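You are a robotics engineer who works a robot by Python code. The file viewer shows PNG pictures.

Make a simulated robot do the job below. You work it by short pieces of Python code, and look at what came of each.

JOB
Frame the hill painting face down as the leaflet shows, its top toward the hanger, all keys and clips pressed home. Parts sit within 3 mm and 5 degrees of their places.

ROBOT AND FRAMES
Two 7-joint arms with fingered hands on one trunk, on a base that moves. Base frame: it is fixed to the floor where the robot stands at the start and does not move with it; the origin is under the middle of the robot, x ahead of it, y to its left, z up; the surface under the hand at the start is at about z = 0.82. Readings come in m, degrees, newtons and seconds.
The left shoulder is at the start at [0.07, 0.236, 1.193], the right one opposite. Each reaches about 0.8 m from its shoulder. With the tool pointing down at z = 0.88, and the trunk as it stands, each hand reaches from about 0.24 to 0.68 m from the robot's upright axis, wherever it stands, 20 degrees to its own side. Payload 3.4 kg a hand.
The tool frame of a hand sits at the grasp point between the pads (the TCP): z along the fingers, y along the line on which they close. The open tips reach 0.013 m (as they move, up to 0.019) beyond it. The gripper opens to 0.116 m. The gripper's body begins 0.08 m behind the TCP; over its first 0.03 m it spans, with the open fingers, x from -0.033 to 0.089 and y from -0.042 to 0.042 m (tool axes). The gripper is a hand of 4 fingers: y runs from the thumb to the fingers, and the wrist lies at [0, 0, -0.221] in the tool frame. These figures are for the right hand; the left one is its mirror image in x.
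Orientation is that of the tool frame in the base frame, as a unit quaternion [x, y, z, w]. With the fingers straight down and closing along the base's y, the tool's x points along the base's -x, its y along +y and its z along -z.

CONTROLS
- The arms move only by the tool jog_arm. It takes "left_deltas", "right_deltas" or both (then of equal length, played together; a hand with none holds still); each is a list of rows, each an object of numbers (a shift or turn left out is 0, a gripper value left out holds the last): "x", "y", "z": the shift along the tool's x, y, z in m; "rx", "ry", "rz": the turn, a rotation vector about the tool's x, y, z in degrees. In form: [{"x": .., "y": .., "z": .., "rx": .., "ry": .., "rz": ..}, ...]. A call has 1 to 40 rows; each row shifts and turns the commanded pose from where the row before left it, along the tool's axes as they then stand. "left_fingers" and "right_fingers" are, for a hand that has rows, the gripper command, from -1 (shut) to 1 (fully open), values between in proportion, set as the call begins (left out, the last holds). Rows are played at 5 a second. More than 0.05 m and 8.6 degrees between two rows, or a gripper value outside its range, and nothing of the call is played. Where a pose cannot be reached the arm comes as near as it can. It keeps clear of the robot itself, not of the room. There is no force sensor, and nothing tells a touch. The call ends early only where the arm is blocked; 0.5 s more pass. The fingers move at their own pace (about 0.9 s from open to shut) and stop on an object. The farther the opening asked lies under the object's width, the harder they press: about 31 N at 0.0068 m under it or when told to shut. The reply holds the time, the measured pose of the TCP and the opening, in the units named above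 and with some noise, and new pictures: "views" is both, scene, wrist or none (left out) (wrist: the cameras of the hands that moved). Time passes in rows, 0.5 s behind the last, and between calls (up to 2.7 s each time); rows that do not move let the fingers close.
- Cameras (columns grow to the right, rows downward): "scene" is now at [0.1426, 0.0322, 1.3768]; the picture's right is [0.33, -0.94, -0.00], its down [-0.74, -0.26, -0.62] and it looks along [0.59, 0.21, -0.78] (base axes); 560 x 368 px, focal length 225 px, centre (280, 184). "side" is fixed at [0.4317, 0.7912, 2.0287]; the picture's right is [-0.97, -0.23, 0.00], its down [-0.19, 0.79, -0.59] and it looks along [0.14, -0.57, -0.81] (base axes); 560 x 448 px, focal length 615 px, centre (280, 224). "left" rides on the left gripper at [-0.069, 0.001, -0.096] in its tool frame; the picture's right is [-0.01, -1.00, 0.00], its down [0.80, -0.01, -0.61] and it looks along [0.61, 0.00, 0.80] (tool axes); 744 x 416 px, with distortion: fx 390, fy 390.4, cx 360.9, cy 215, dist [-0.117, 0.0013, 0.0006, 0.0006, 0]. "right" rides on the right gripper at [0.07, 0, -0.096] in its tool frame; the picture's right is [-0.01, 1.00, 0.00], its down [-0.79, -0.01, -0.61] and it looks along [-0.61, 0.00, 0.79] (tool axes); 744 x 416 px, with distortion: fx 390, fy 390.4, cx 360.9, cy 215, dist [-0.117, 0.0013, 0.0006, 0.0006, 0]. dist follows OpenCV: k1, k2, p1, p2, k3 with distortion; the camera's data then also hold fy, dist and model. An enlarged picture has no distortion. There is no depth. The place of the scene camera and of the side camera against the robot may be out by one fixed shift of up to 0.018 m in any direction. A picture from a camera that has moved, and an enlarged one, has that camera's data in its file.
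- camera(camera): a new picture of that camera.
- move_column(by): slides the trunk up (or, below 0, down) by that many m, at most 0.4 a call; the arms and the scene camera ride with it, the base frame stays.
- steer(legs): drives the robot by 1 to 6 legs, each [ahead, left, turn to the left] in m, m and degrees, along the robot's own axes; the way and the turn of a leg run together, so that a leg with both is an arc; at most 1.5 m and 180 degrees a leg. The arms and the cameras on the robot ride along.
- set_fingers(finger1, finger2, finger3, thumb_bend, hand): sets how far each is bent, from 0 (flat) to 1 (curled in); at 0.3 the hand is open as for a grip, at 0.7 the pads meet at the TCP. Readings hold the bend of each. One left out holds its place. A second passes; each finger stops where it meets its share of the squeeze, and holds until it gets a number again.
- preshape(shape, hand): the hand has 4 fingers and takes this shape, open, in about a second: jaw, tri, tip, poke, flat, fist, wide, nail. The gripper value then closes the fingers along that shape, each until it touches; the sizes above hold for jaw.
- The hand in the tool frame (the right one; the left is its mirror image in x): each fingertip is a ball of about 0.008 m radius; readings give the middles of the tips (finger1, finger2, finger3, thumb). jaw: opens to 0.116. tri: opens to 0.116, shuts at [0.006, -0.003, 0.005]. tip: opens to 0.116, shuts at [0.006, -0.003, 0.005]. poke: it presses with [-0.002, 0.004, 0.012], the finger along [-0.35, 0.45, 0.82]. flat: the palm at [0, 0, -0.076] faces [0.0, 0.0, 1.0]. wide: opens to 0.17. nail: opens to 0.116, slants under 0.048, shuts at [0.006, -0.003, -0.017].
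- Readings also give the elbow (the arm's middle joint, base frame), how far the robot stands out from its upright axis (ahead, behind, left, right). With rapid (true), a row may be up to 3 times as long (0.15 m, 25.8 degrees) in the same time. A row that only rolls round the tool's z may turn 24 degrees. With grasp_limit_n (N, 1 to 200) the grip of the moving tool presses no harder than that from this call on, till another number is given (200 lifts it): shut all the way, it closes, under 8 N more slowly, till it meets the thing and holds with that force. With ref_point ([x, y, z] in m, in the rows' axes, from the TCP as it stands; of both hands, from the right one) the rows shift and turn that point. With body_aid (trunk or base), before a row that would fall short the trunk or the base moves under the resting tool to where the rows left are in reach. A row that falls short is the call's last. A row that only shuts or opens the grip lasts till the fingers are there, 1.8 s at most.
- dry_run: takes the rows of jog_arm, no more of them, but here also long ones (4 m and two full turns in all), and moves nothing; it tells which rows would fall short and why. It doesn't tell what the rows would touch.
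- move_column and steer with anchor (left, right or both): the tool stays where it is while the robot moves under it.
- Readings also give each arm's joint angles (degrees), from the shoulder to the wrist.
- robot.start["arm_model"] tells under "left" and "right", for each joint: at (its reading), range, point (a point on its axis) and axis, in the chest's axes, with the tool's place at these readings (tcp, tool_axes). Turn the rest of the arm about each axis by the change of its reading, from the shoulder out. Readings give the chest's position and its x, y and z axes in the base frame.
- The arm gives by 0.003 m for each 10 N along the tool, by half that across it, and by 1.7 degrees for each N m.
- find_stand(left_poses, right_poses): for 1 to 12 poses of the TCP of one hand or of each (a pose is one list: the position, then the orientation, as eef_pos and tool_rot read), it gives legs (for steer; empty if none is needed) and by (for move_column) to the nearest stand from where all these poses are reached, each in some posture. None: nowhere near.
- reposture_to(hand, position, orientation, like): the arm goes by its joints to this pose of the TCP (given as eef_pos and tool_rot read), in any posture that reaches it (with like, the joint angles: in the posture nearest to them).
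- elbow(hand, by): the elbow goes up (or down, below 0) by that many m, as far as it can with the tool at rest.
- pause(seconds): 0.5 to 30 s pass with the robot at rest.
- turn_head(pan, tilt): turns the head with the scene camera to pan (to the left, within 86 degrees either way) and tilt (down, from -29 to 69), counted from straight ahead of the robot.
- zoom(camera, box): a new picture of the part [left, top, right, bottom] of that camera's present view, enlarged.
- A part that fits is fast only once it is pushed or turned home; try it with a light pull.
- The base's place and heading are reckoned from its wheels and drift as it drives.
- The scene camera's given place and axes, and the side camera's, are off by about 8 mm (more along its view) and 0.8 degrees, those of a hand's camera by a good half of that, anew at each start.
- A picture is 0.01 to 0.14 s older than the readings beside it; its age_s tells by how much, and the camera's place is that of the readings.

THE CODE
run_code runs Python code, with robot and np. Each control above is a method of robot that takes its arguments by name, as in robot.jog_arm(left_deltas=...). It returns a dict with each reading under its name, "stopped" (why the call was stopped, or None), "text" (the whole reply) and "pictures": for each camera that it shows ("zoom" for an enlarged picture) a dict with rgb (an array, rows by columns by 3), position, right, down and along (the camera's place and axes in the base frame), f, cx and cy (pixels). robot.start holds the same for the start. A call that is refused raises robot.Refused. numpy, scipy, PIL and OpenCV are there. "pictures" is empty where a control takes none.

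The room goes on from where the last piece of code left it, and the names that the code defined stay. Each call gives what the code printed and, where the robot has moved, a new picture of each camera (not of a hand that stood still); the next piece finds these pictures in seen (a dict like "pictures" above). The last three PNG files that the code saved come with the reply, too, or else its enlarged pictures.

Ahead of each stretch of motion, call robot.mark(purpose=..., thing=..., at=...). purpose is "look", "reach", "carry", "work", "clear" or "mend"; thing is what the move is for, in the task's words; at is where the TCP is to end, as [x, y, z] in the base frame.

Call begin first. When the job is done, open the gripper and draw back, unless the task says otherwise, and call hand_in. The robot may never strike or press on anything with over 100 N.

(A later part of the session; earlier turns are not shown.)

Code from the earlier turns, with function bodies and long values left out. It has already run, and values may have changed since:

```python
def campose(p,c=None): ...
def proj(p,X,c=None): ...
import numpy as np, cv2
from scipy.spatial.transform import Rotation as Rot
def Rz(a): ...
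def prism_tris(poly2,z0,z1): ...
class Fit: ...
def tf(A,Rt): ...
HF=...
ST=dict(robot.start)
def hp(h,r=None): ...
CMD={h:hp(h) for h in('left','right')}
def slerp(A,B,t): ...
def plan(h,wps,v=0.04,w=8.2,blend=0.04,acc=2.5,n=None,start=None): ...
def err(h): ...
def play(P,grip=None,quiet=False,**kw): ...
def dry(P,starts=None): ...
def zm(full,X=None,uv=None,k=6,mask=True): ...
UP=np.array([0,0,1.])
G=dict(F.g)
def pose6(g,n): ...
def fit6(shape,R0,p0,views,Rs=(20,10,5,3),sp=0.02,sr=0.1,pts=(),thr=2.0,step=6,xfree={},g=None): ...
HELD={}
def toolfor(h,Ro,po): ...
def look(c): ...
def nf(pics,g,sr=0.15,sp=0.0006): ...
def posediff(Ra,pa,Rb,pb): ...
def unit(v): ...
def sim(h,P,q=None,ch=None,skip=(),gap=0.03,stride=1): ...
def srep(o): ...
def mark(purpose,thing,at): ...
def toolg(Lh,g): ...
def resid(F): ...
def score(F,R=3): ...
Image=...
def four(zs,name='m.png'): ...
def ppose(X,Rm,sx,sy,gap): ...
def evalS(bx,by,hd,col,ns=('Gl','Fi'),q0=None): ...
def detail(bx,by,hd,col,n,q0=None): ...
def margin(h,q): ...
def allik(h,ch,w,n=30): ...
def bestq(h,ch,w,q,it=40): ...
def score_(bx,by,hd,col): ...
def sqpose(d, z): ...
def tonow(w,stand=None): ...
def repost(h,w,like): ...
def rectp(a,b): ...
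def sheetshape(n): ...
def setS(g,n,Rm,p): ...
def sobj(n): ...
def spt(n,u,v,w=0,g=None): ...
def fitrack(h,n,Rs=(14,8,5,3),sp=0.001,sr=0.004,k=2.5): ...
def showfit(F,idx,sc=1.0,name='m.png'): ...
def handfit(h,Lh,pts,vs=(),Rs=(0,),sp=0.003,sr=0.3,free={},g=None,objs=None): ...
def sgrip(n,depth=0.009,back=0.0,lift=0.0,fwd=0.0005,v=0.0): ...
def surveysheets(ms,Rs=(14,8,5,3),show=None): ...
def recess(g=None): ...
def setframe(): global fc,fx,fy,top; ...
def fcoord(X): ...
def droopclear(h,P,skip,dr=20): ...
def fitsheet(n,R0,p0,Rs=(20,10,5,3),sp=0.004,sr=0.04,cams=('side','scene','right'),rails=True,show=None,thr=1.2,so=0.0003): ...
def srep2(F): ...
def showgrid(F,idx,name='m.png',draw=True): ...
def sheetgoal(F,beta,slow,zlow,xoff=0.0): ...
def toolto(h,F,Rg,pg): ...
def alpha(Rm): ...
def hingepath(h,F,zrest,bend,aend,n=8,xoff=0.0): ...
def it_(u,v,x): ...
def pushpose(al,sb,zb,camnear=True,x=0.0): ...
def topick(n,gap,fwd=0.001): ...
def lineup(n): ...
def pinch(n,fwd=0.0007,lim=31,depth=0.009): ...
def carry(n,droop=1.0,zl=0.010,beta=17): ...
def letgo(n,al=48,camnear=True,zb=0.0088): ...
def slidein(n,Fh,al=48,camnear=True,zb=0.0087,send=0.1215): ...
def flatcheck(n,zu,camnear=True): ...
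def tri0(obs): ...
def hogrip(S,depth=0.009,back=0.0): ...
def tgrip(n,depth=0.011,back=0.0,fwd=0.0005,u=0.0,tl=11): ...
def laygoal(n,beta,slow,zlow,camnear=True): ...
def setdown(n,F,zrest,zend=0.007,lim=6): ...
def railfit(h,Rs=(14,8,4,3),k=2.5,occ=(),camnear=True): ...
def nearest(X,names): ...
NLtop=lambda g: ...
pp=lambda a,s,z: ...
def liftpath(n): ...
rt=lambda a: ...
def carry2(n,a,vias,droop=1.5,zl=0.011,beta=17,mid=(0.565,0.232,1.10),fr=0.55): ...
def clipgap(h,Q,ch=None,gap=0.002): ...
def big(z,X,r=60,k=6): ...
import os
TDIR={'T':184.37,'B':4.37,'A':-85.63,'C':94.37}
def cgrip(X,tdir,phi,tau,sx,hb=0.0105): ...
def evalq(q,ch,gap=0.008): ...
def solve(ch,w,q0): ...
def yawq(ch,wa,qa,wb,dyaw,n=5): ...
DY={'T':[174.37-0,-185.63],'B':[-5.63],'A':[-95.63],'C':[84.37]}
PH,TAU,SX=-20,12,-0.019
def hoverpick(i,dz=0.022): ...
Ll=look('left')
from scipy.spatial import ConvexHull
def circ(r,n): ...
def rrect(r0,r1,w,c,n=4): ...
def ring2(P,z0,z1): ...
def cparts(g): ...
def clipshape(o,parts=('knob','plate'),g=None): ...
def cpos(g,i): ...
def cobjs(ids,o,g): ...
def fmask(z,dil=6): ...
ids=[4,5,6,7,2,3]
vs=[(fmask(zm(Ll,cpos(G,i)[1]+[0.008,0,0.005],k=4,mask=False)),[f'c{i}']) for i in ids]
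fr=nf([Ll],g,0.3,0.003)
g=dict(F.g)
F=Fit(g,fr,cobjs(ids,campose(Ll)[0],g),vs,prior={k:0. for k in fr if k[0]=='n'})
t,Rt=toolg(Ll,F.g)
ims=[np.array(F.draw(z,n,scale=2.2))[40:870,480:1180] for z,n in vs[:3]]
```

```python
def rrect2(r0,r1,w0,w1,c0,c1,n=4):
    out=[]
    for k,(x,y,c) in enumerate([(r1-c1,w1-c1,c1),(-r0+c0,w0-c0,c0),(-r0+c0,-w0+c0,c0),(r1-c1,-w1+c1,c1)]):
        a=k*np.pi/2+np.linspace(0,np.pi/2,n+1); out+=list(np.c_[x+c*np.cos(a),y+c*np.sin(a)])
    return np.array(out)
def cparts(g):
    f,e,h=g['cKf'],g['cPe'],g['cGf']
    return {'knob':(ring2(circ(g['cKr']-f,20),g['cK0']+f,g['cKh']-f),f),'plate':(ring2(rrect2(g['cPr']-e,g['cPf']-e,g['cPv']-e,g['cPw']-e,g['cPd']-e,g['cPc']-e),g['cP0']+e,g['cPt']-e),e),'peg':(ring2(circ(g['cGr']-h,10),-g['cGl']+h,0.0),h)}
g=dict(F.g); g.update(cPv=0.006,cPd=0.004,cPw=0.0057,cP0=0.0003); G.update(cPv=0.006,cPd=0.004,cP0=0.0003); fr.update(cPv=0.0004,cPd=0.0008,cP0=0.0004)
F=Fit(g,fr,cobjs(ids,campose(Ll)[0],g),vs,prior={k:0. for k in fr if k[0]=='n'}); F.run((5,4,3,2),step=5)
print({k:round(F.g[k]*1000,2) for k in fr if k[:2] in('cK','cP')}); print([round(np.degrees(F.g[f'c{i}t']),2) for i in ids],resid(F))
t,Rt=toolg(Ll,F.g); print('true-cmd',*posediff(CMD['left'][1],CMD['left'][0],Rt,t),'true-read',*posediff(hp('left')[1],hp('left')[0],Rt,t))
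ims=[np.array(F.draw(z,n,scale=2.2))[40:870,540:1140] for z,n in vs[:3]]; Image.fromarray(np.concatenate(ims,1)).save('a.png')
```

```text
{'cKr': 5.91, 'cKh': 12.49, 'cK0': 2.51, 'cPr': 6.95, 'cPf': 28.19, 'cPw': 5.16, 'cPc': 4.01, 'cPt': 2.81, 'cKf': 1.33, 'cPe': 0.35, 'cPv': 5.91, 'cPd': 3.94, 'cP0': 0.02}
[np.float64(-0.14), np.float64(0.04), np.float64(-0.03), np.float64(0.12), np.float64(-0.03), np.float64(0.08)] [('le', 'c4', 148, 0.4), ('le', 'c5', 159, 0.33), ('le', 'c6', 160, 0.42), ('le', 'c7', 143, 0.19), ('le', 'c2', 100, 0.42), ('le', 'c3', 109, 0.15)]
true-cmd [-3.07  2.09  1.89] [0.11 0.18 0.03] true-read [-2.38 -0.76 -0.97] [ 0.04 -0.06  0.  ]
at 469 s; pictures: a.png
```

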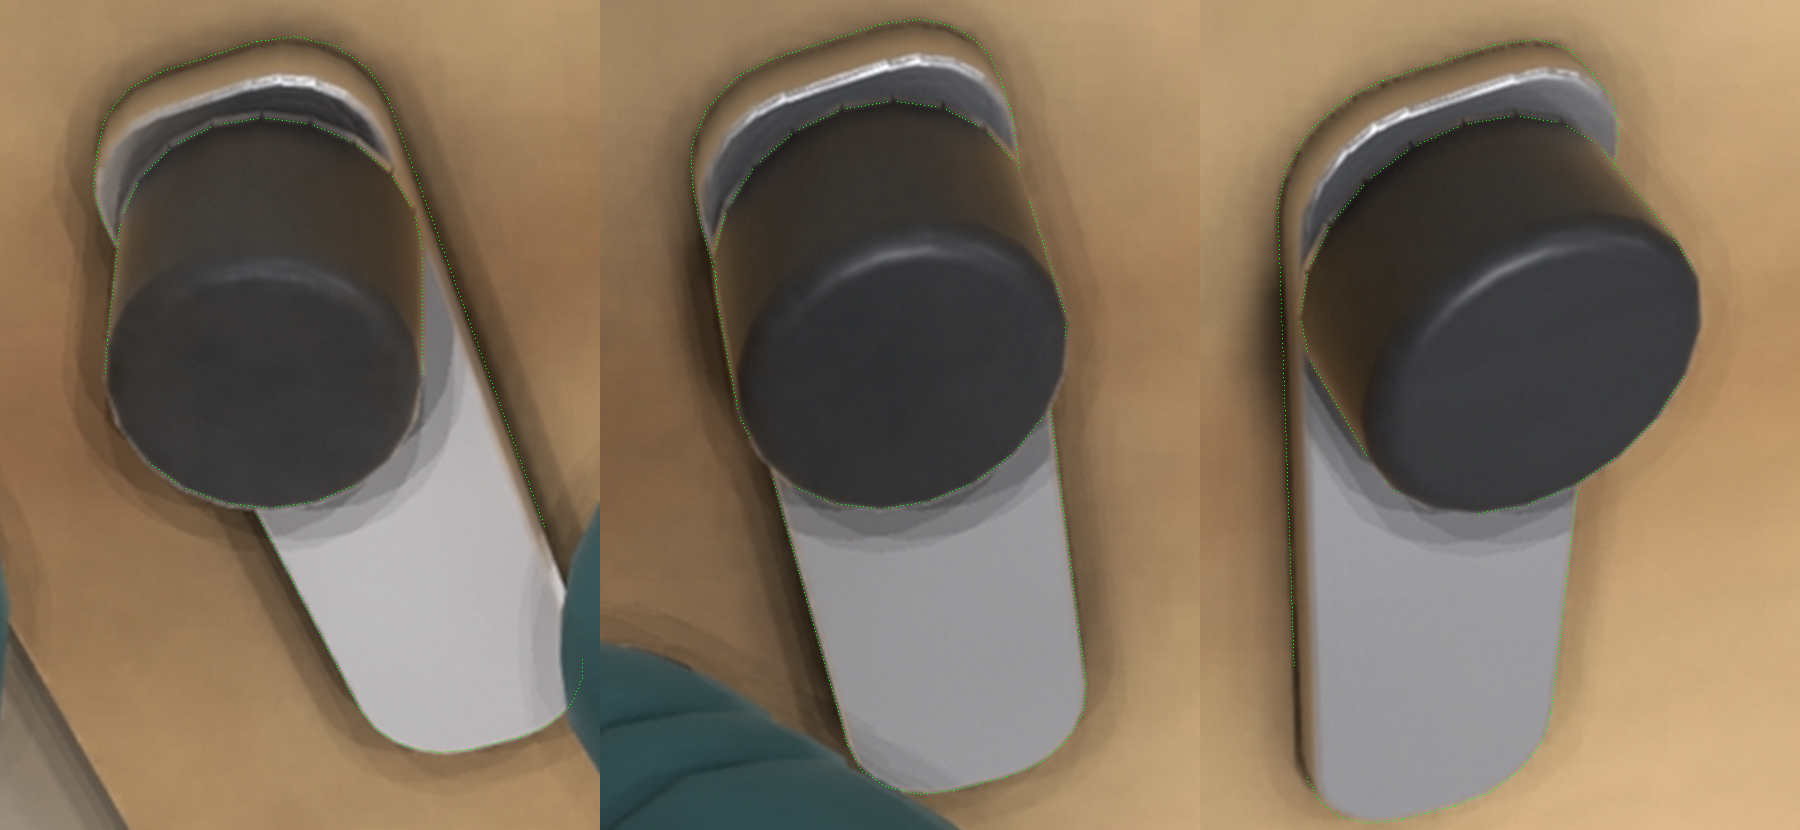

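```python
G.update({k:F.g[k] for k in fr if k[:2] in('cK','cP')}); CDIR=[np.degrees(G['cbt'])]*8
def gripw(i,hb=0.0103,ph=None,tau=None): return cgrip(cpos(G,i)[1],CDIR[i],PH if ph is None else ph,TAU if tau is None else tau,SX,hb)
CMD['left']=(t,Rt); w=gripw(4)
P=plan('left',[(w[0]+UP*0.012,w[1]),w],v=0.008,blend=0.003); play({'left':P+[w]},quiet=True); print(len(P),err('left'))
def pickfit(i,ids,Rs=(16,8,4,3),show=True):
    Ll=look('left'); vs=[]
    for j in ids:
        X=cpos(G,j)[1]+[0.008,0,0.005]; u,v=proj(Ll,X)[0]
        if 40<u<700 and 20<v<400: vs.append((fmask(zm(Ll,X,k=3.5,mask=False)),[f'c{j}']))
    best=None
    for p in (CMD['left'][0]+OFF[0],hp('left')[0]+OFF[1]):
        g=dict(G); fr=nf([Ll],g,0.3,0.003); pri={k:0. for k in fr}
        for a in range(3): g[f"n{Ll['pid']}_{a+3}"]=(p-Ll['tcp'])[a]; pri[f"n{Ll['pid']}_{a+3}"]=(hp('left')[0]+OFF[1]-Ll['tcp'])[a]
        fr.update({f'c{j}{a}':(0.0001 if a!='t' else 0.003) for j in ids for a in 'xyt'})
        F=Fit(g,fr,cobjs(ids,campose(Ll)[0]+p-Ll['tcp'],g),vs,prior=pri); F.run(Rs,step=7); F.sc=score(F)
        if best is None or F.sc>best.sc: best=F
    F=best; F.t,F.Rt=toolg(Ll,F.g); F.vs=vs; F.Lh=Ll; R_,p_=cpos(F.g,i); ball=F.t+F.Rt@[SX,0,0.005]; a=unit(F.Rt[:,0]*[1,1,0]); b=np.cross(a,UP)
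    print('true-cmd',*posediff(CMD['left'][1],CMD['left'][0],F.Rt,F.t),'true-read',posediff(hp('left')[1],hp('left')[0],F.Rt,F.t)[0],'ball-knob x,y,h',(np.array([a,b,UP])@(ball-p_)*1000).round(2),[r[2:] for r in resid(F)])
    if show: four([np.array(F.draw(z,n,scale=1)) for z,n in vs[:2]])
    return F
OFF=[np.zeros(3),np.array([-0.0022,-0.0007,-0.0009])]
F=pickfit(4,[4,5,6,7])
```

```text
5 (array([ 0.4957, -1.8135,  0.4589]), array([ 0.0261, -0.328 , -0.0411]))
true-cmd [-1.06 -2.12  0.03] [ 0.23 -0.53 -0.2 ] true-read [-1.56 -0.31 -0.42] ball-knob x,y,h [-0.62  2.13 10.19] [(107, 0.93), (102, 0.72), (139, 0.5), (149, 0.21)]
at 470 s; pictures: scene, left, side, t.png, m.png
```

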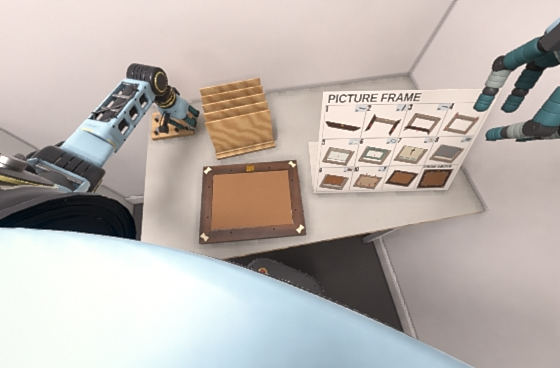

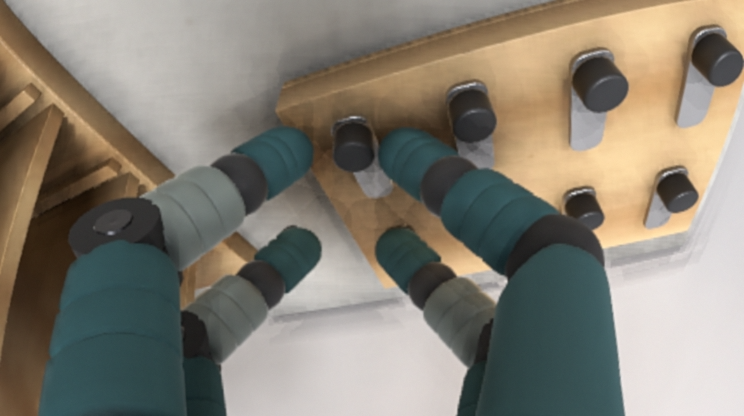

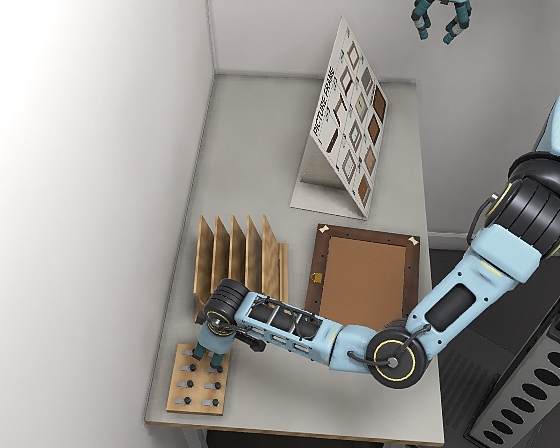

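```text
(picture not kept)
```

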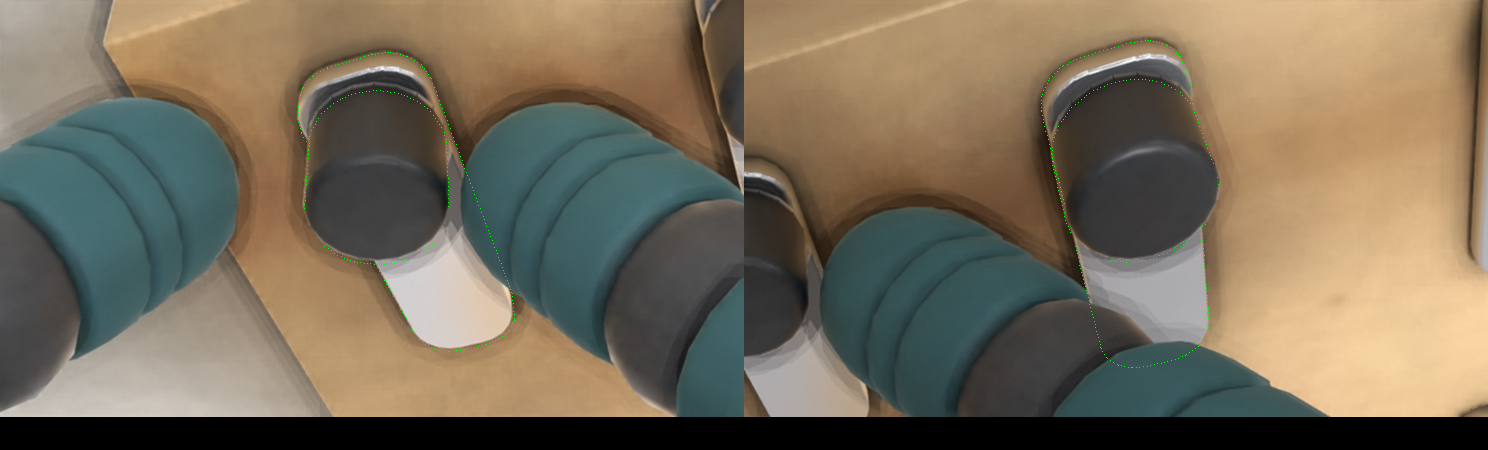

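```python
CMD['left']=(F.t,F.Rt); w=gripw(4)
play({'left':[w,w]},{'left':-1},quiet=True,grasp_limit_n=31); print(err('left'),ST['left_fingertips'],ST['time_s'])
F=pickfit(4,[5,6,7],show=False); Fp=F
def hfit(Lh,Rh,ph,Rs=(12,6,4,3),sp=0.001,sr=0.04,parts=('knob','plate'),xfree={},k=3.5,z=None,g=None):
    R0,p0=Lh['Rt']@Rh,Lh['tcp']+Lh['Rt']@ph; z=z or fmask(zm(Lh,p0+R0@[0.006,0,0.002],k=k,mask=False)); sh=clipshape(R0.T@(campose(Lh)[0]-p0),parts,g)
    F,(Ro,po)=fit6(sh,R0,p0,[z],Rs,sp=sp,sr=sr,xfree=xfree,step=5,g=g); F.z=z; F.H=(Lh['Rt'].T@Ro,Lh['Rt'].T@(po-Lh['tcp'])); return F
def hdesc(H,tau=None,ph=None):
    w=cgrip(np.zeros(3),0,PH if ph is None else ph,TAU if tau is None else tau,SX,hb=0); Ro=w[1]@H[0]; b=Ro.T@(np.zeros(3)-(w[0]+w[1]@H[1]))
    return 'ball in clip',(b*1000).round(2),'clip roll,pitch,yaw',np.degrees(Rot.from_matrix(Ro).as_rotvec()).round(2)
R_,p_=cpos(Fp.g,4); H0=(Fp.Rt.T@R_,Fp.Rt.T@(p_-Fp.t)); print(*hdesc(H0)); Fh=hfit(Fp.Lh,*H0); print(*hdesc(Fh.H),resid(Fh)); im0=np.array(Fh.draw(Fh.z,['H'],scale=1))
mark('carry','clip',cgrip(HF['A2'](G),TDIR['A'],PH,TAU,SX)[0])
play({'left':plan('left',[(w[0]+UP*0.028,w[1])],v=0.012)},quiet=True); print(err('left'),ST['left_fingertips'],ST['time_s'])
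Ll=look('left'); Fh=hfit(Ll,*Fh.H); print(*hdesc(Fh.H),resid(Fh)); X=cpos(G,4)[1]+UP*0.02
four([im0,Fh.z,zm(look('side'),X,mask=False),zm(look('scene'),X,mask=False)])
```

```text
(array([3.0465, 0.9404, 0.3589]), array([-0.395 ,  0.2867,  0.1335])) [[-0.0189, 0.0144, 0.0042], [0.019, 0.0083, 0.0054], [0.0185, -0.0062, 0.0053], [-0.0194, -0.0126, 0.0044]] 471.1
true-cmd [ 0.5   0.26 -0.45] [-0.41  0.14  0.04] true-read [-2.54 -0.68 -0.81] ball-knob x,y,h [ 0.44 -0.27  9.87] [(109, 0.25), (149, 0.54)]
ball in clip [0.51 0.1  9.87] clip roll,pitch,yaw [ 0.38 -0.21 -0.04]
ball in clip [-0.12  0.87 10.09] clip roll,pitch,yaw [-0.55 -0.33  1.3 ] [('le', 'H', 111, 0.42)]
(array([ 2.6538,  1.3476, -2.0411]), array([-0.4063,  0.1732,  0.1345])) [[-0.019, 0.012, 0.0046], [0.0191, 0.0057, 0.0038], [0.0187, -0.0047, 0.0037], [-0.019, -0.0104, 0.0029]] 472.7
ball in clip [-0.95  1.3   9.45] clip roll,pitch,yaw [ 1.43 -0.33  1.4 ] [('le', 'H', 90, 0.48)]
at 473 s; pictures: scene, left, side, t.png, m.png
```

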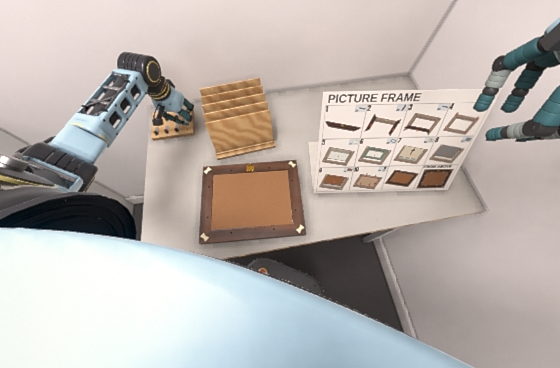

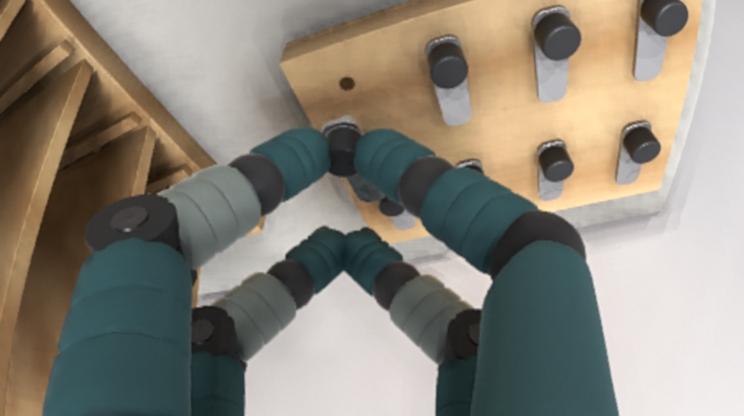

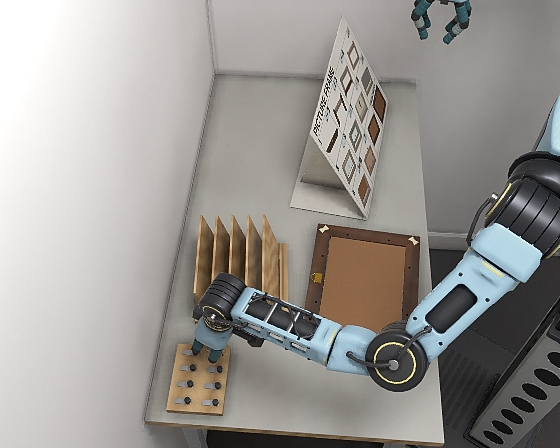

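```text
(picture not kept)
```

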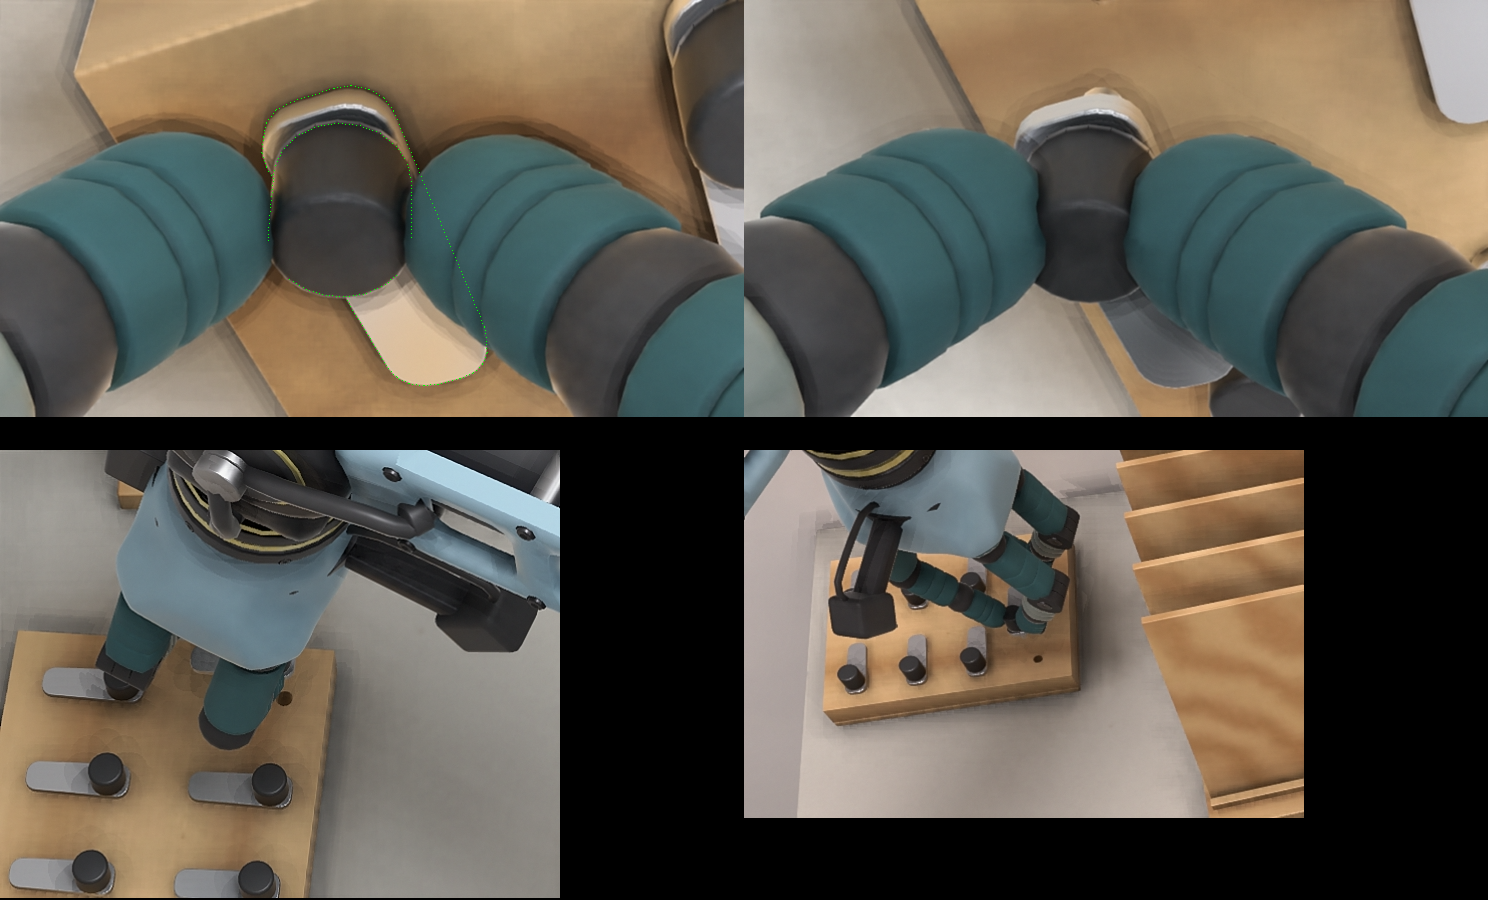

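```python
R0,p0=Ll['Rt']@Fh.H[0],Ll['tcp']+Ll['Rt']@Fh.H[1]
z=fmask(zm(Ll,p0+R0@[0.002,0,0],k=6,mask=False)); F2=hfit(Ll,*Fh.H,z=z,Rs=(6,4,3)); print(*hdesc(F2.H),resid(F2))
Ro,po=pose6(F2.g,'H'); sh=clipshape(Ro.T@(campose(Ll)[0]-po),('knob','plate','peg')); F2.objs['H']=(lambda g:tf(sh[0](g),pose6(g,'H')),lambda g:tf(sh[1](g),pose6(g,'H')))
a=np.array(F2.draw(z,['H'],scale=2))[:700,300:1200]
S=look('scene'); zs=zm(S,po,mask=False); u,v=proj(zs,po)[0]; b=cv2.resize(zs['rgb'][int(v-45):int(v+55),int(u-60):int(u+68)],None,fx=7,fy=7,interpolation=cv2.INTER_CUBIC)
Image.fromarray(np.concatenate([a,b],1)).save('a.png')
zh=zm(Ll,cpos(G,4)[1],k=6,mask=False); Image.fromarray(zh['rgb']).save('b.png'); print(zh['f']/((cpos(G,4)[1]-campose(zh)[0])@campose(zh)[1][:,2])/1000,'px/mm')
```

```text
ball in clip [0.01 0.87 8.5 ] clip roll,pitch,yaw [ 0.42 -3.76  2.66] [('le', 'H', 91, 0.59)]
16.796199821603707 px/mm
at 473 s; pictures: a.png, t.png, b.png
```

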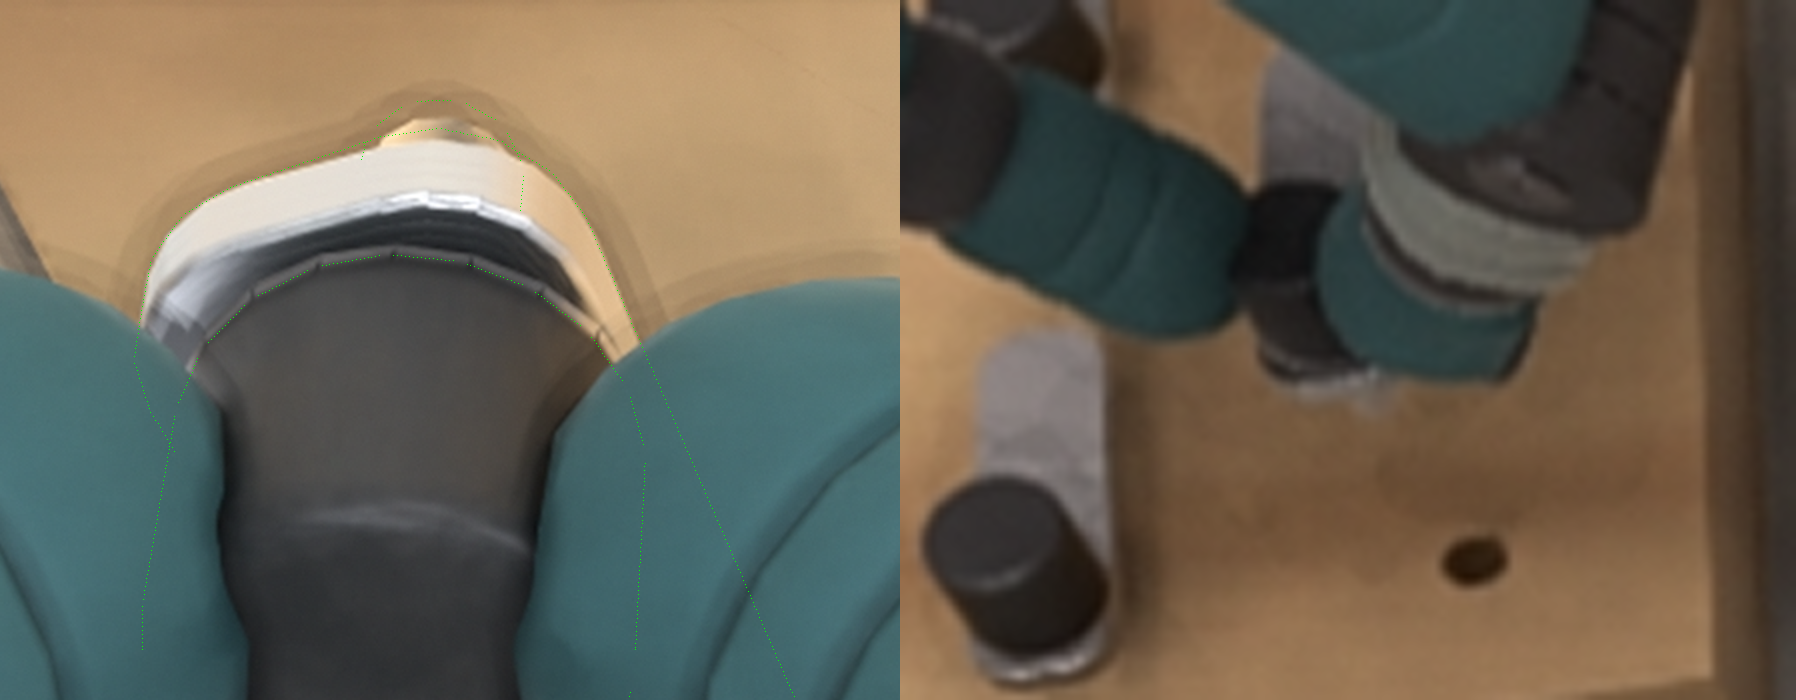

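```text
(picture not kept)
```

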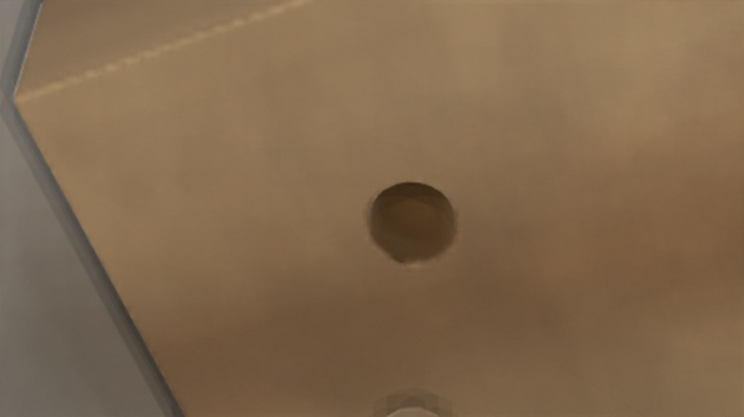

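```python
def hfit2(Lh,H,z=None,starts=((0,0),(0.0008,0),(-0.0008,0),(0,2),(0,-2)),parts=('knob','plate'),xfree={},Rs=(8,5,3,2),sp=0.001,sr=0.03,g=None):
    R0,p0=Lh['Rt']@H[0],Lh['tcp']+Lh['Rt']@H[1]; z=z or fmask(zm(Lh,p0+R0@[0.007,0,0.002],k=4,mask=False),dil=4); o=campose(Lh)[0]; out=[]
    sh=clipshape(R0.T@(o-p0),parts,g); ob={'H':(lambda g:tf(sh[0](g),pose6(g,'H')),lambda g:tf(sh[1](g),pose6(g,'H')))}
    for d,pt in starts:
        gg=dict(g or G); dR=np.radians(pt)*Lh['Rt'][:,1]; c=p0+R0@[0,0,0.006]; p1=c+Rot.from_rotvec(dR).as_matrix()@(p0-c)+d*unit(p0-o)
        gg.update(HR0=R0,Hrx=dR[0],Hry=dR[1],Hrz=dR[2],Hpx=p1[0],Hpy=p1[1],Hpz=p1[2])
        F=Fit(gg,{'Hrx':sr,'Hry':sr,'Hrz':sr,'Hpx':sp,'Hpy':sp,'Hpz':sp,**xfree},ob,[(z,['H'])],prior=dict(Hrx=0,Hry=0,Hrz=0,Hpx=p0[0],Hpy=p0[1],Hpz=p0[2])); F.run(Rs,step=4); F.sc=score(F); Ro,po=pose6(F.g,'H')
        F.z=z; F.H=(Lh['Rt'].T@Ro,Lh['Rt'].T@(po-Lh['tcp'])); out.append(F)
    out.sort(key=lambda F:-F.sc); out[0].all=out; return out[0]
def tipt(H,g=None): return H[1]+H[0]@[0,0,-(g or G)['cGl']]
F3=hfit2(Ll,Fh.H)
for f_ in F3.all: print(round(f_.sc,1),*hdesc(f_.H),(tipt(f_.H)*1000).round(2))
print({k:round(v*1000,2) for k,v in F3.sd.items()})
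Image.fromarray(np.array(F3.draw(F3.z,['H'],scale=2.2))[:,450:1300]).save('a.png')
```

```text
63.0 ball in clip [-1.05  1.45  9.48] clip roll,pitch,yaw [ 2.58 -0.37  1.27] [-21.77   0.11  24.36]
63.0 ball in clip [-1.05  1.45  9.47] clip roll,pitch,yaw [ 2.59 -0.37  1.27] [-21.77   0.11  24.36]
62.9 ball in clip [-1.05  1.45  9.47] clip roll,pitch,yaw [ 2.58 -0.37  1.27] [-21.77   0.11  24.36]
62.8 ball in clip [-1.05  1.45  9.47] clip roll,pitch,yaw [ 2.56 -0.37  1.27] [-21.77   0.11  24.35]
62.8 ball in clip [-1.05  1.45  9.47] clip roll,pitch,yaw [ 2.58 -0.37  1.27] [-21.77   0.11  24.36]
{'Hrx': np.float64(15.74), 'Hry': np.float64(3.88), 'Hrz': np.float64(4.46), 'Hpx': np.float64(0.18), 'Hpy': np.float64(0.07), 'Hpz': np.float64(0.21)}
at 473 s; pictures: t.png, a.png
```

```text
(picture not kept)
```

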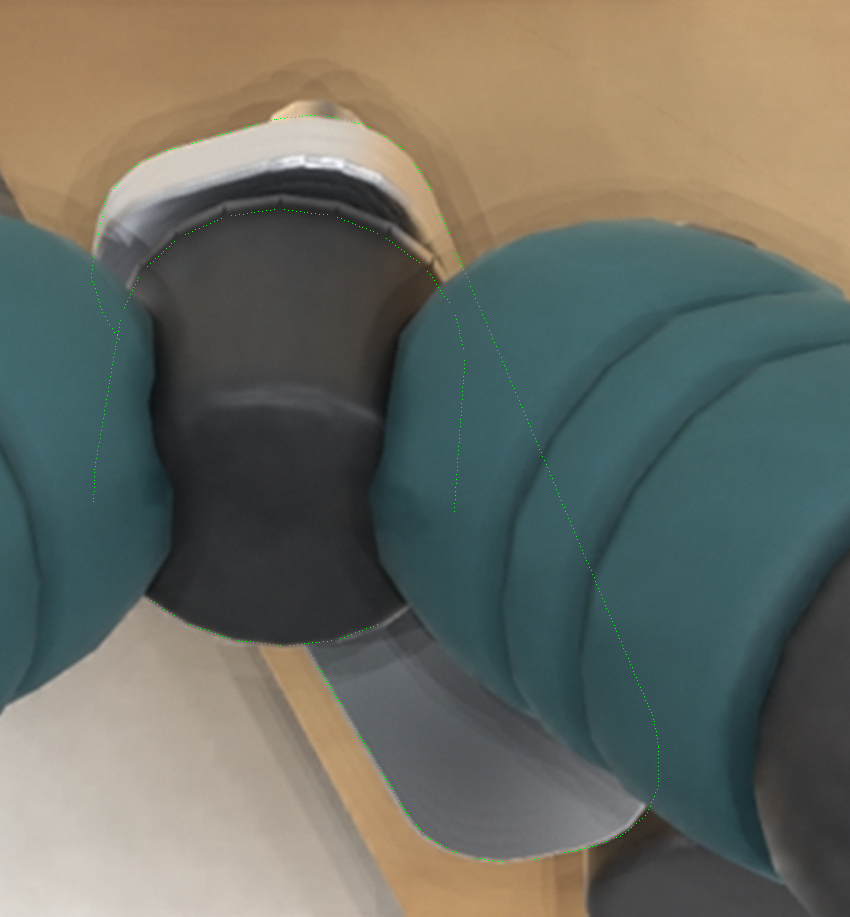

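```python
G.update(cGf=0.0016,cGr=0.0022,cGl=0.0098)
def cparts(g):
    f,e,h=g['cKf'],g['cPe'],g['cGf']
    return {'knob':(ring2(circ(g['cKr']-f,20),g['cK0']+f,g['cKh']-f),f),'plate':(ring2(rrect2(g['cPr']-e,g['cPf']-e,g['cPv']-e,g['cPw']-e,g['cPd']-e,g['cPc']-e),g['cP0']+e,g['cPt']-e),e),
            'peg':(np.concatenate([np.c_[circ(r,12),np.full(12,z)] for r,z in((g['cGt'],-g['cGl']),(g['cGr'],-g['cGl']+g['cGf']),(g['cGr'],0))]),0.0)}
G['cGt']=0.001
ALLP=('knob','plate','peg')
F4=hfit2(Ll,F3.H,z=F3.z,parts=ALLP,xfree={'cGl':0.001,'cGt':0.0005,'cGf':0.0005},starts=((0,0),(0,1)))
for f_ in F4.all: print(round(f_.sc,1),*hdesc(f_.H),(tipt(f_.H,f_.g)*1000).round(2),[round(f_.g[k]*1000,2) for k in('cGl','cGt','cGf')])
Image.fromarray(np.array(F4.draw(F4.z,['H'],scale=5))[100:700,1100:2200]).save('a.png')
def cgoal(k,ztip): return Rz(np.radians(TDIR[k[0]])),HF[k](G)+UP*(ztip+G['cGl'])
def ccarry(k,ztip=0.005,via=None):
    p,Rm=CMD['left']; w=toolfor('left',*cgoal(k,ztip)); dy=DY[k[0]][0]
    def rot(t): return Rz(np.radians(dy)*t)@slerp(Rm,Rz(-np.radians(dy))@w[1],t)
    via=via or [((0.60,0.30,0.905),0.3)]
    W=[(np.array(x),rot(t)) for x,t in via]+[(w[0]+UP*0.03,w[1],0.02),w]
    P=plan('left',W,v=0.045,w=8.4,blend=0.05); o=sim('left',P,gap=0.008); print(len(P),srep(o),dry({'left':P})); return P
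HELD['left']=F4.H; P=ccarry('A2'); print(np.array([p for p,_ in P]).round(3))
```

```text
71.6 ball in clip [-1.08  1.49  9.51] clip roll,pitch,yaw [ 2.81 -0.39  1.22] [-21.62   0.08  23.77] [9.35, 1.0, 1.71]
70.9 ball in clip [-1.08  1.48  9.51] clip roll,pitch,yaw [ 2.78 -0.39  1.22] [-21.62   0.09  23.77] [9.35, 1.0, 1.71]
15 ({'e': 0.0, 'lim': 21.874, 'dP': 0.042, 'dGl': 0.031, 'dBk': 0.022, 'dM': 0.017, 'dFi': 0.036, 'table': 0.068}, [-26.0, 60.0, -6.0, 118.0, 62.0, -71.0, -150.0]) every row is in reach
[[0.69  0.294 0.884]
 [0.674 0.295 0.888]
 [0.649 0.297 0.894]
 [0.623 0.298 0.9  ]
 [0.6   0.294 0.903]
 [0.581 0.283 0.905]
 [0.564 0.269 0.905]
 [0.547 0.255 0.904]
 [0.53  0.241 0.904]
 [0.513 0.227 0.904]
 [0.496 0.212 0.904]
 [0.479 0.198 0.904]
 [0.463 0.185 0.902]
 [0.457 0.18  0.882]
 [0.457 0.18  0.874]]
at 473 s; pictures: scene, side, a.png
```

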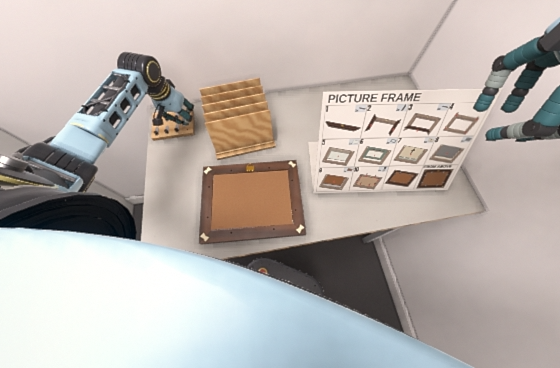

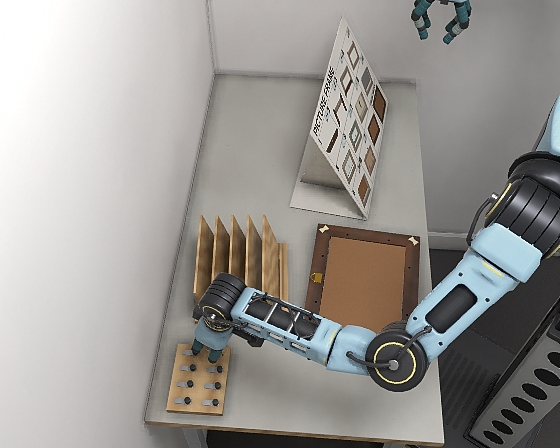

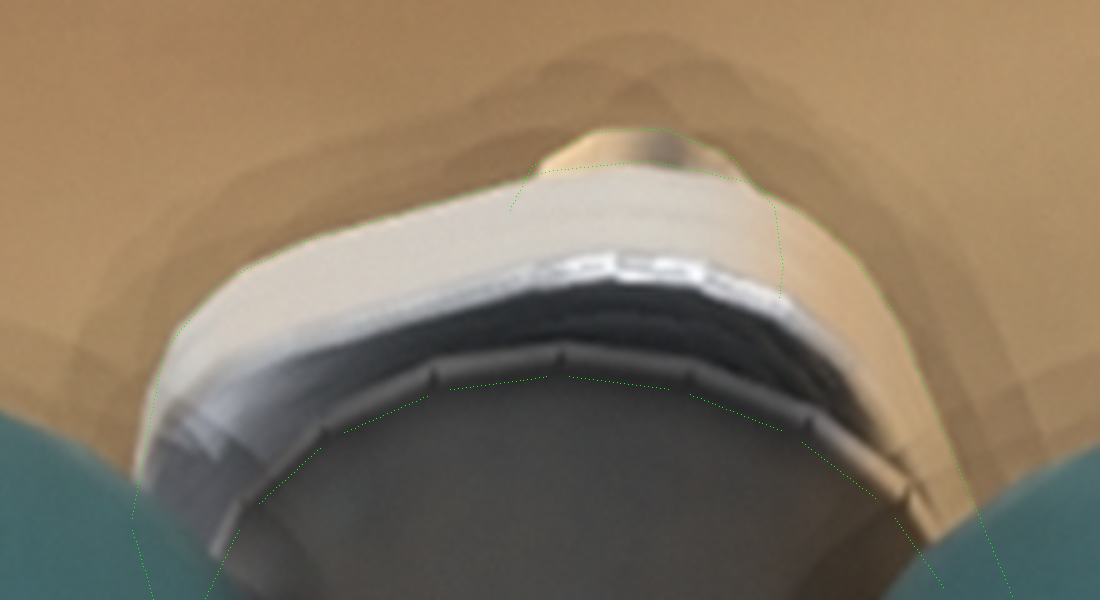

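```python
G.update(cGl=0.0094,cGt=0.001,cGf=0.0017)
def clipshape(o,parts=('knob','plate'),g=None):
    cp=cparts(g or G); H={}
    for k in parts:
        V,f=cp[k]; c=V.mean(0); d=unit(c-o); a=unit(np.cross(d,[0,0,1.])); b=np.cross(d,a); W=V-o; hv=ConvexHull(np.c_[W@a,W@b]/(W@d)[:,None]).vertices; I,J=hv,np.roll(hv,-1)
        if k=='knob': ok=(I>=20)|(J>=20); I,J=I[ok],J[ok]
        N=np.cross(V[J]-V[I],(V[I]+V[J])/2-o); N/=np.linalg.norm(N,axis=1)[:,None]; N*=np.sign(((V[I]-c)*N).sum(1))[:,None]; H[k]=(I,J,N)
    def E(g):
        cp=cparts(g); return np.concatenate([np.stack([cp[k][0][I]+N*cp[k][1],cp[k][0][J]+N*cp[k][1]],1) for k,(I,J,N) in H.items()])
    g0=g or G; T=np.r_[prism_tris(circ(g0['cKr']+0.0001,10)*0.97,g0['cPt'],g0['cKh']-0.0002),prism_tris(rrect2(g0['cPr']-0.0001,g0['cPf']-0.0002,g0['cPv']-0.0001,g0['cPw']-0.0002,g0['cPd'],g0['cPc'],3),0.0001,g0['cPt']-0.0003)]
    return E,(lambda g:T)
F4=hfit2(Ll,F4.H,z=F3.z,parts=ALLP,starts=((0,0),(0,1),(0.0008,0)))
for f_ in F4.all: print(round(f_.sc,1),*hdesc(f_.H),(tipt(f_.H,f_.g)*1000).round(2))
HELD['left']=F4.H; P=ccarry('A2',0.005)
play({'left':P+[P[-1]]*2},quiet=True); print(err('left'),ST['left_fingertips'],ST['left_joint angles'],ST['time_s'])
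Ll=look('left'); X=HF['A2'](G)
four([zm(Ll,X+UP*0.008,k=3,mask=False),zm(Ll,X+UP*0.008,k=1.6,mask=False),zm(look('side'),X,mask=False),zm(look('scene'),X,mask=False)])
```

```text
69.3 ball in clip [-1.12  1.48  9.56] clip roll,pitch,yaw [ 2.67 -0.44  1.24] [-21.57   0.1   23.88]
69.2 ball in clip [-1.12  1.48  9.56] clip roll,pitch,yaw [ 2.67 -0.44  1.24] [-21.58   0.1   23.87]
69.1 ball in clip [-1.12  1.48  9.56] clip roll,pitch,yaw [ 2.67 -0.44  1.24] [-21.57   0.1   23.88]
15 ({'e': 0.0, 'lim': 21.947, 'dP': 0.042, 'dGl': 0.031, 'dBk': 0.022, 'dM': 0.017, 'dFi': 0.036, 'table': 0.068}, [-26.0, 60.0, -6.0, 118.0, 62.0, -71.0, -150.0]) every row is in reach
(array([ 1.4846, -0.7126, -1.4255]), array([-0.2629,  0.2496, -0.0104])) [[-0.0187, 0.011, 0.0033], [0.0191, 0.0057, 0.0038], [0.0187, -0.0047, 0.0037], [-0.0193, -0.0101, 0.0043]] [-25.8, 58.3, -5.0, 117.3, 60.9, -72.7, -151.4] 476.5
at 477 s; pictures: scene, left, side, t.png, m.png
```

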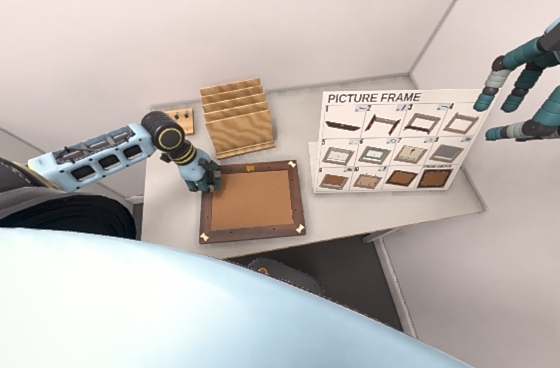

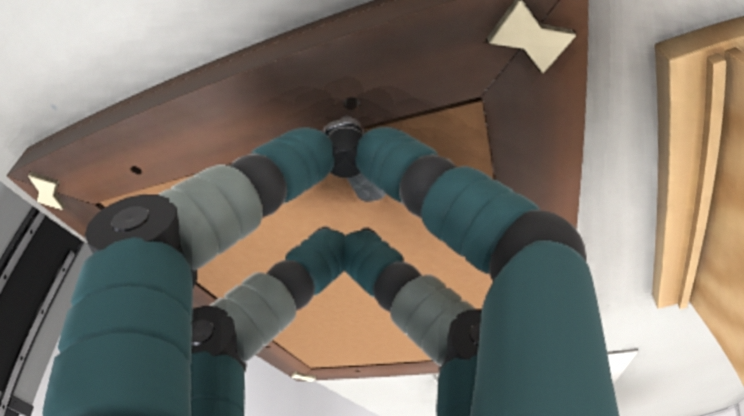

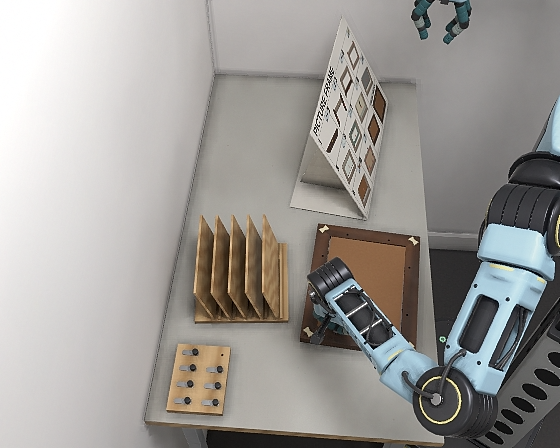

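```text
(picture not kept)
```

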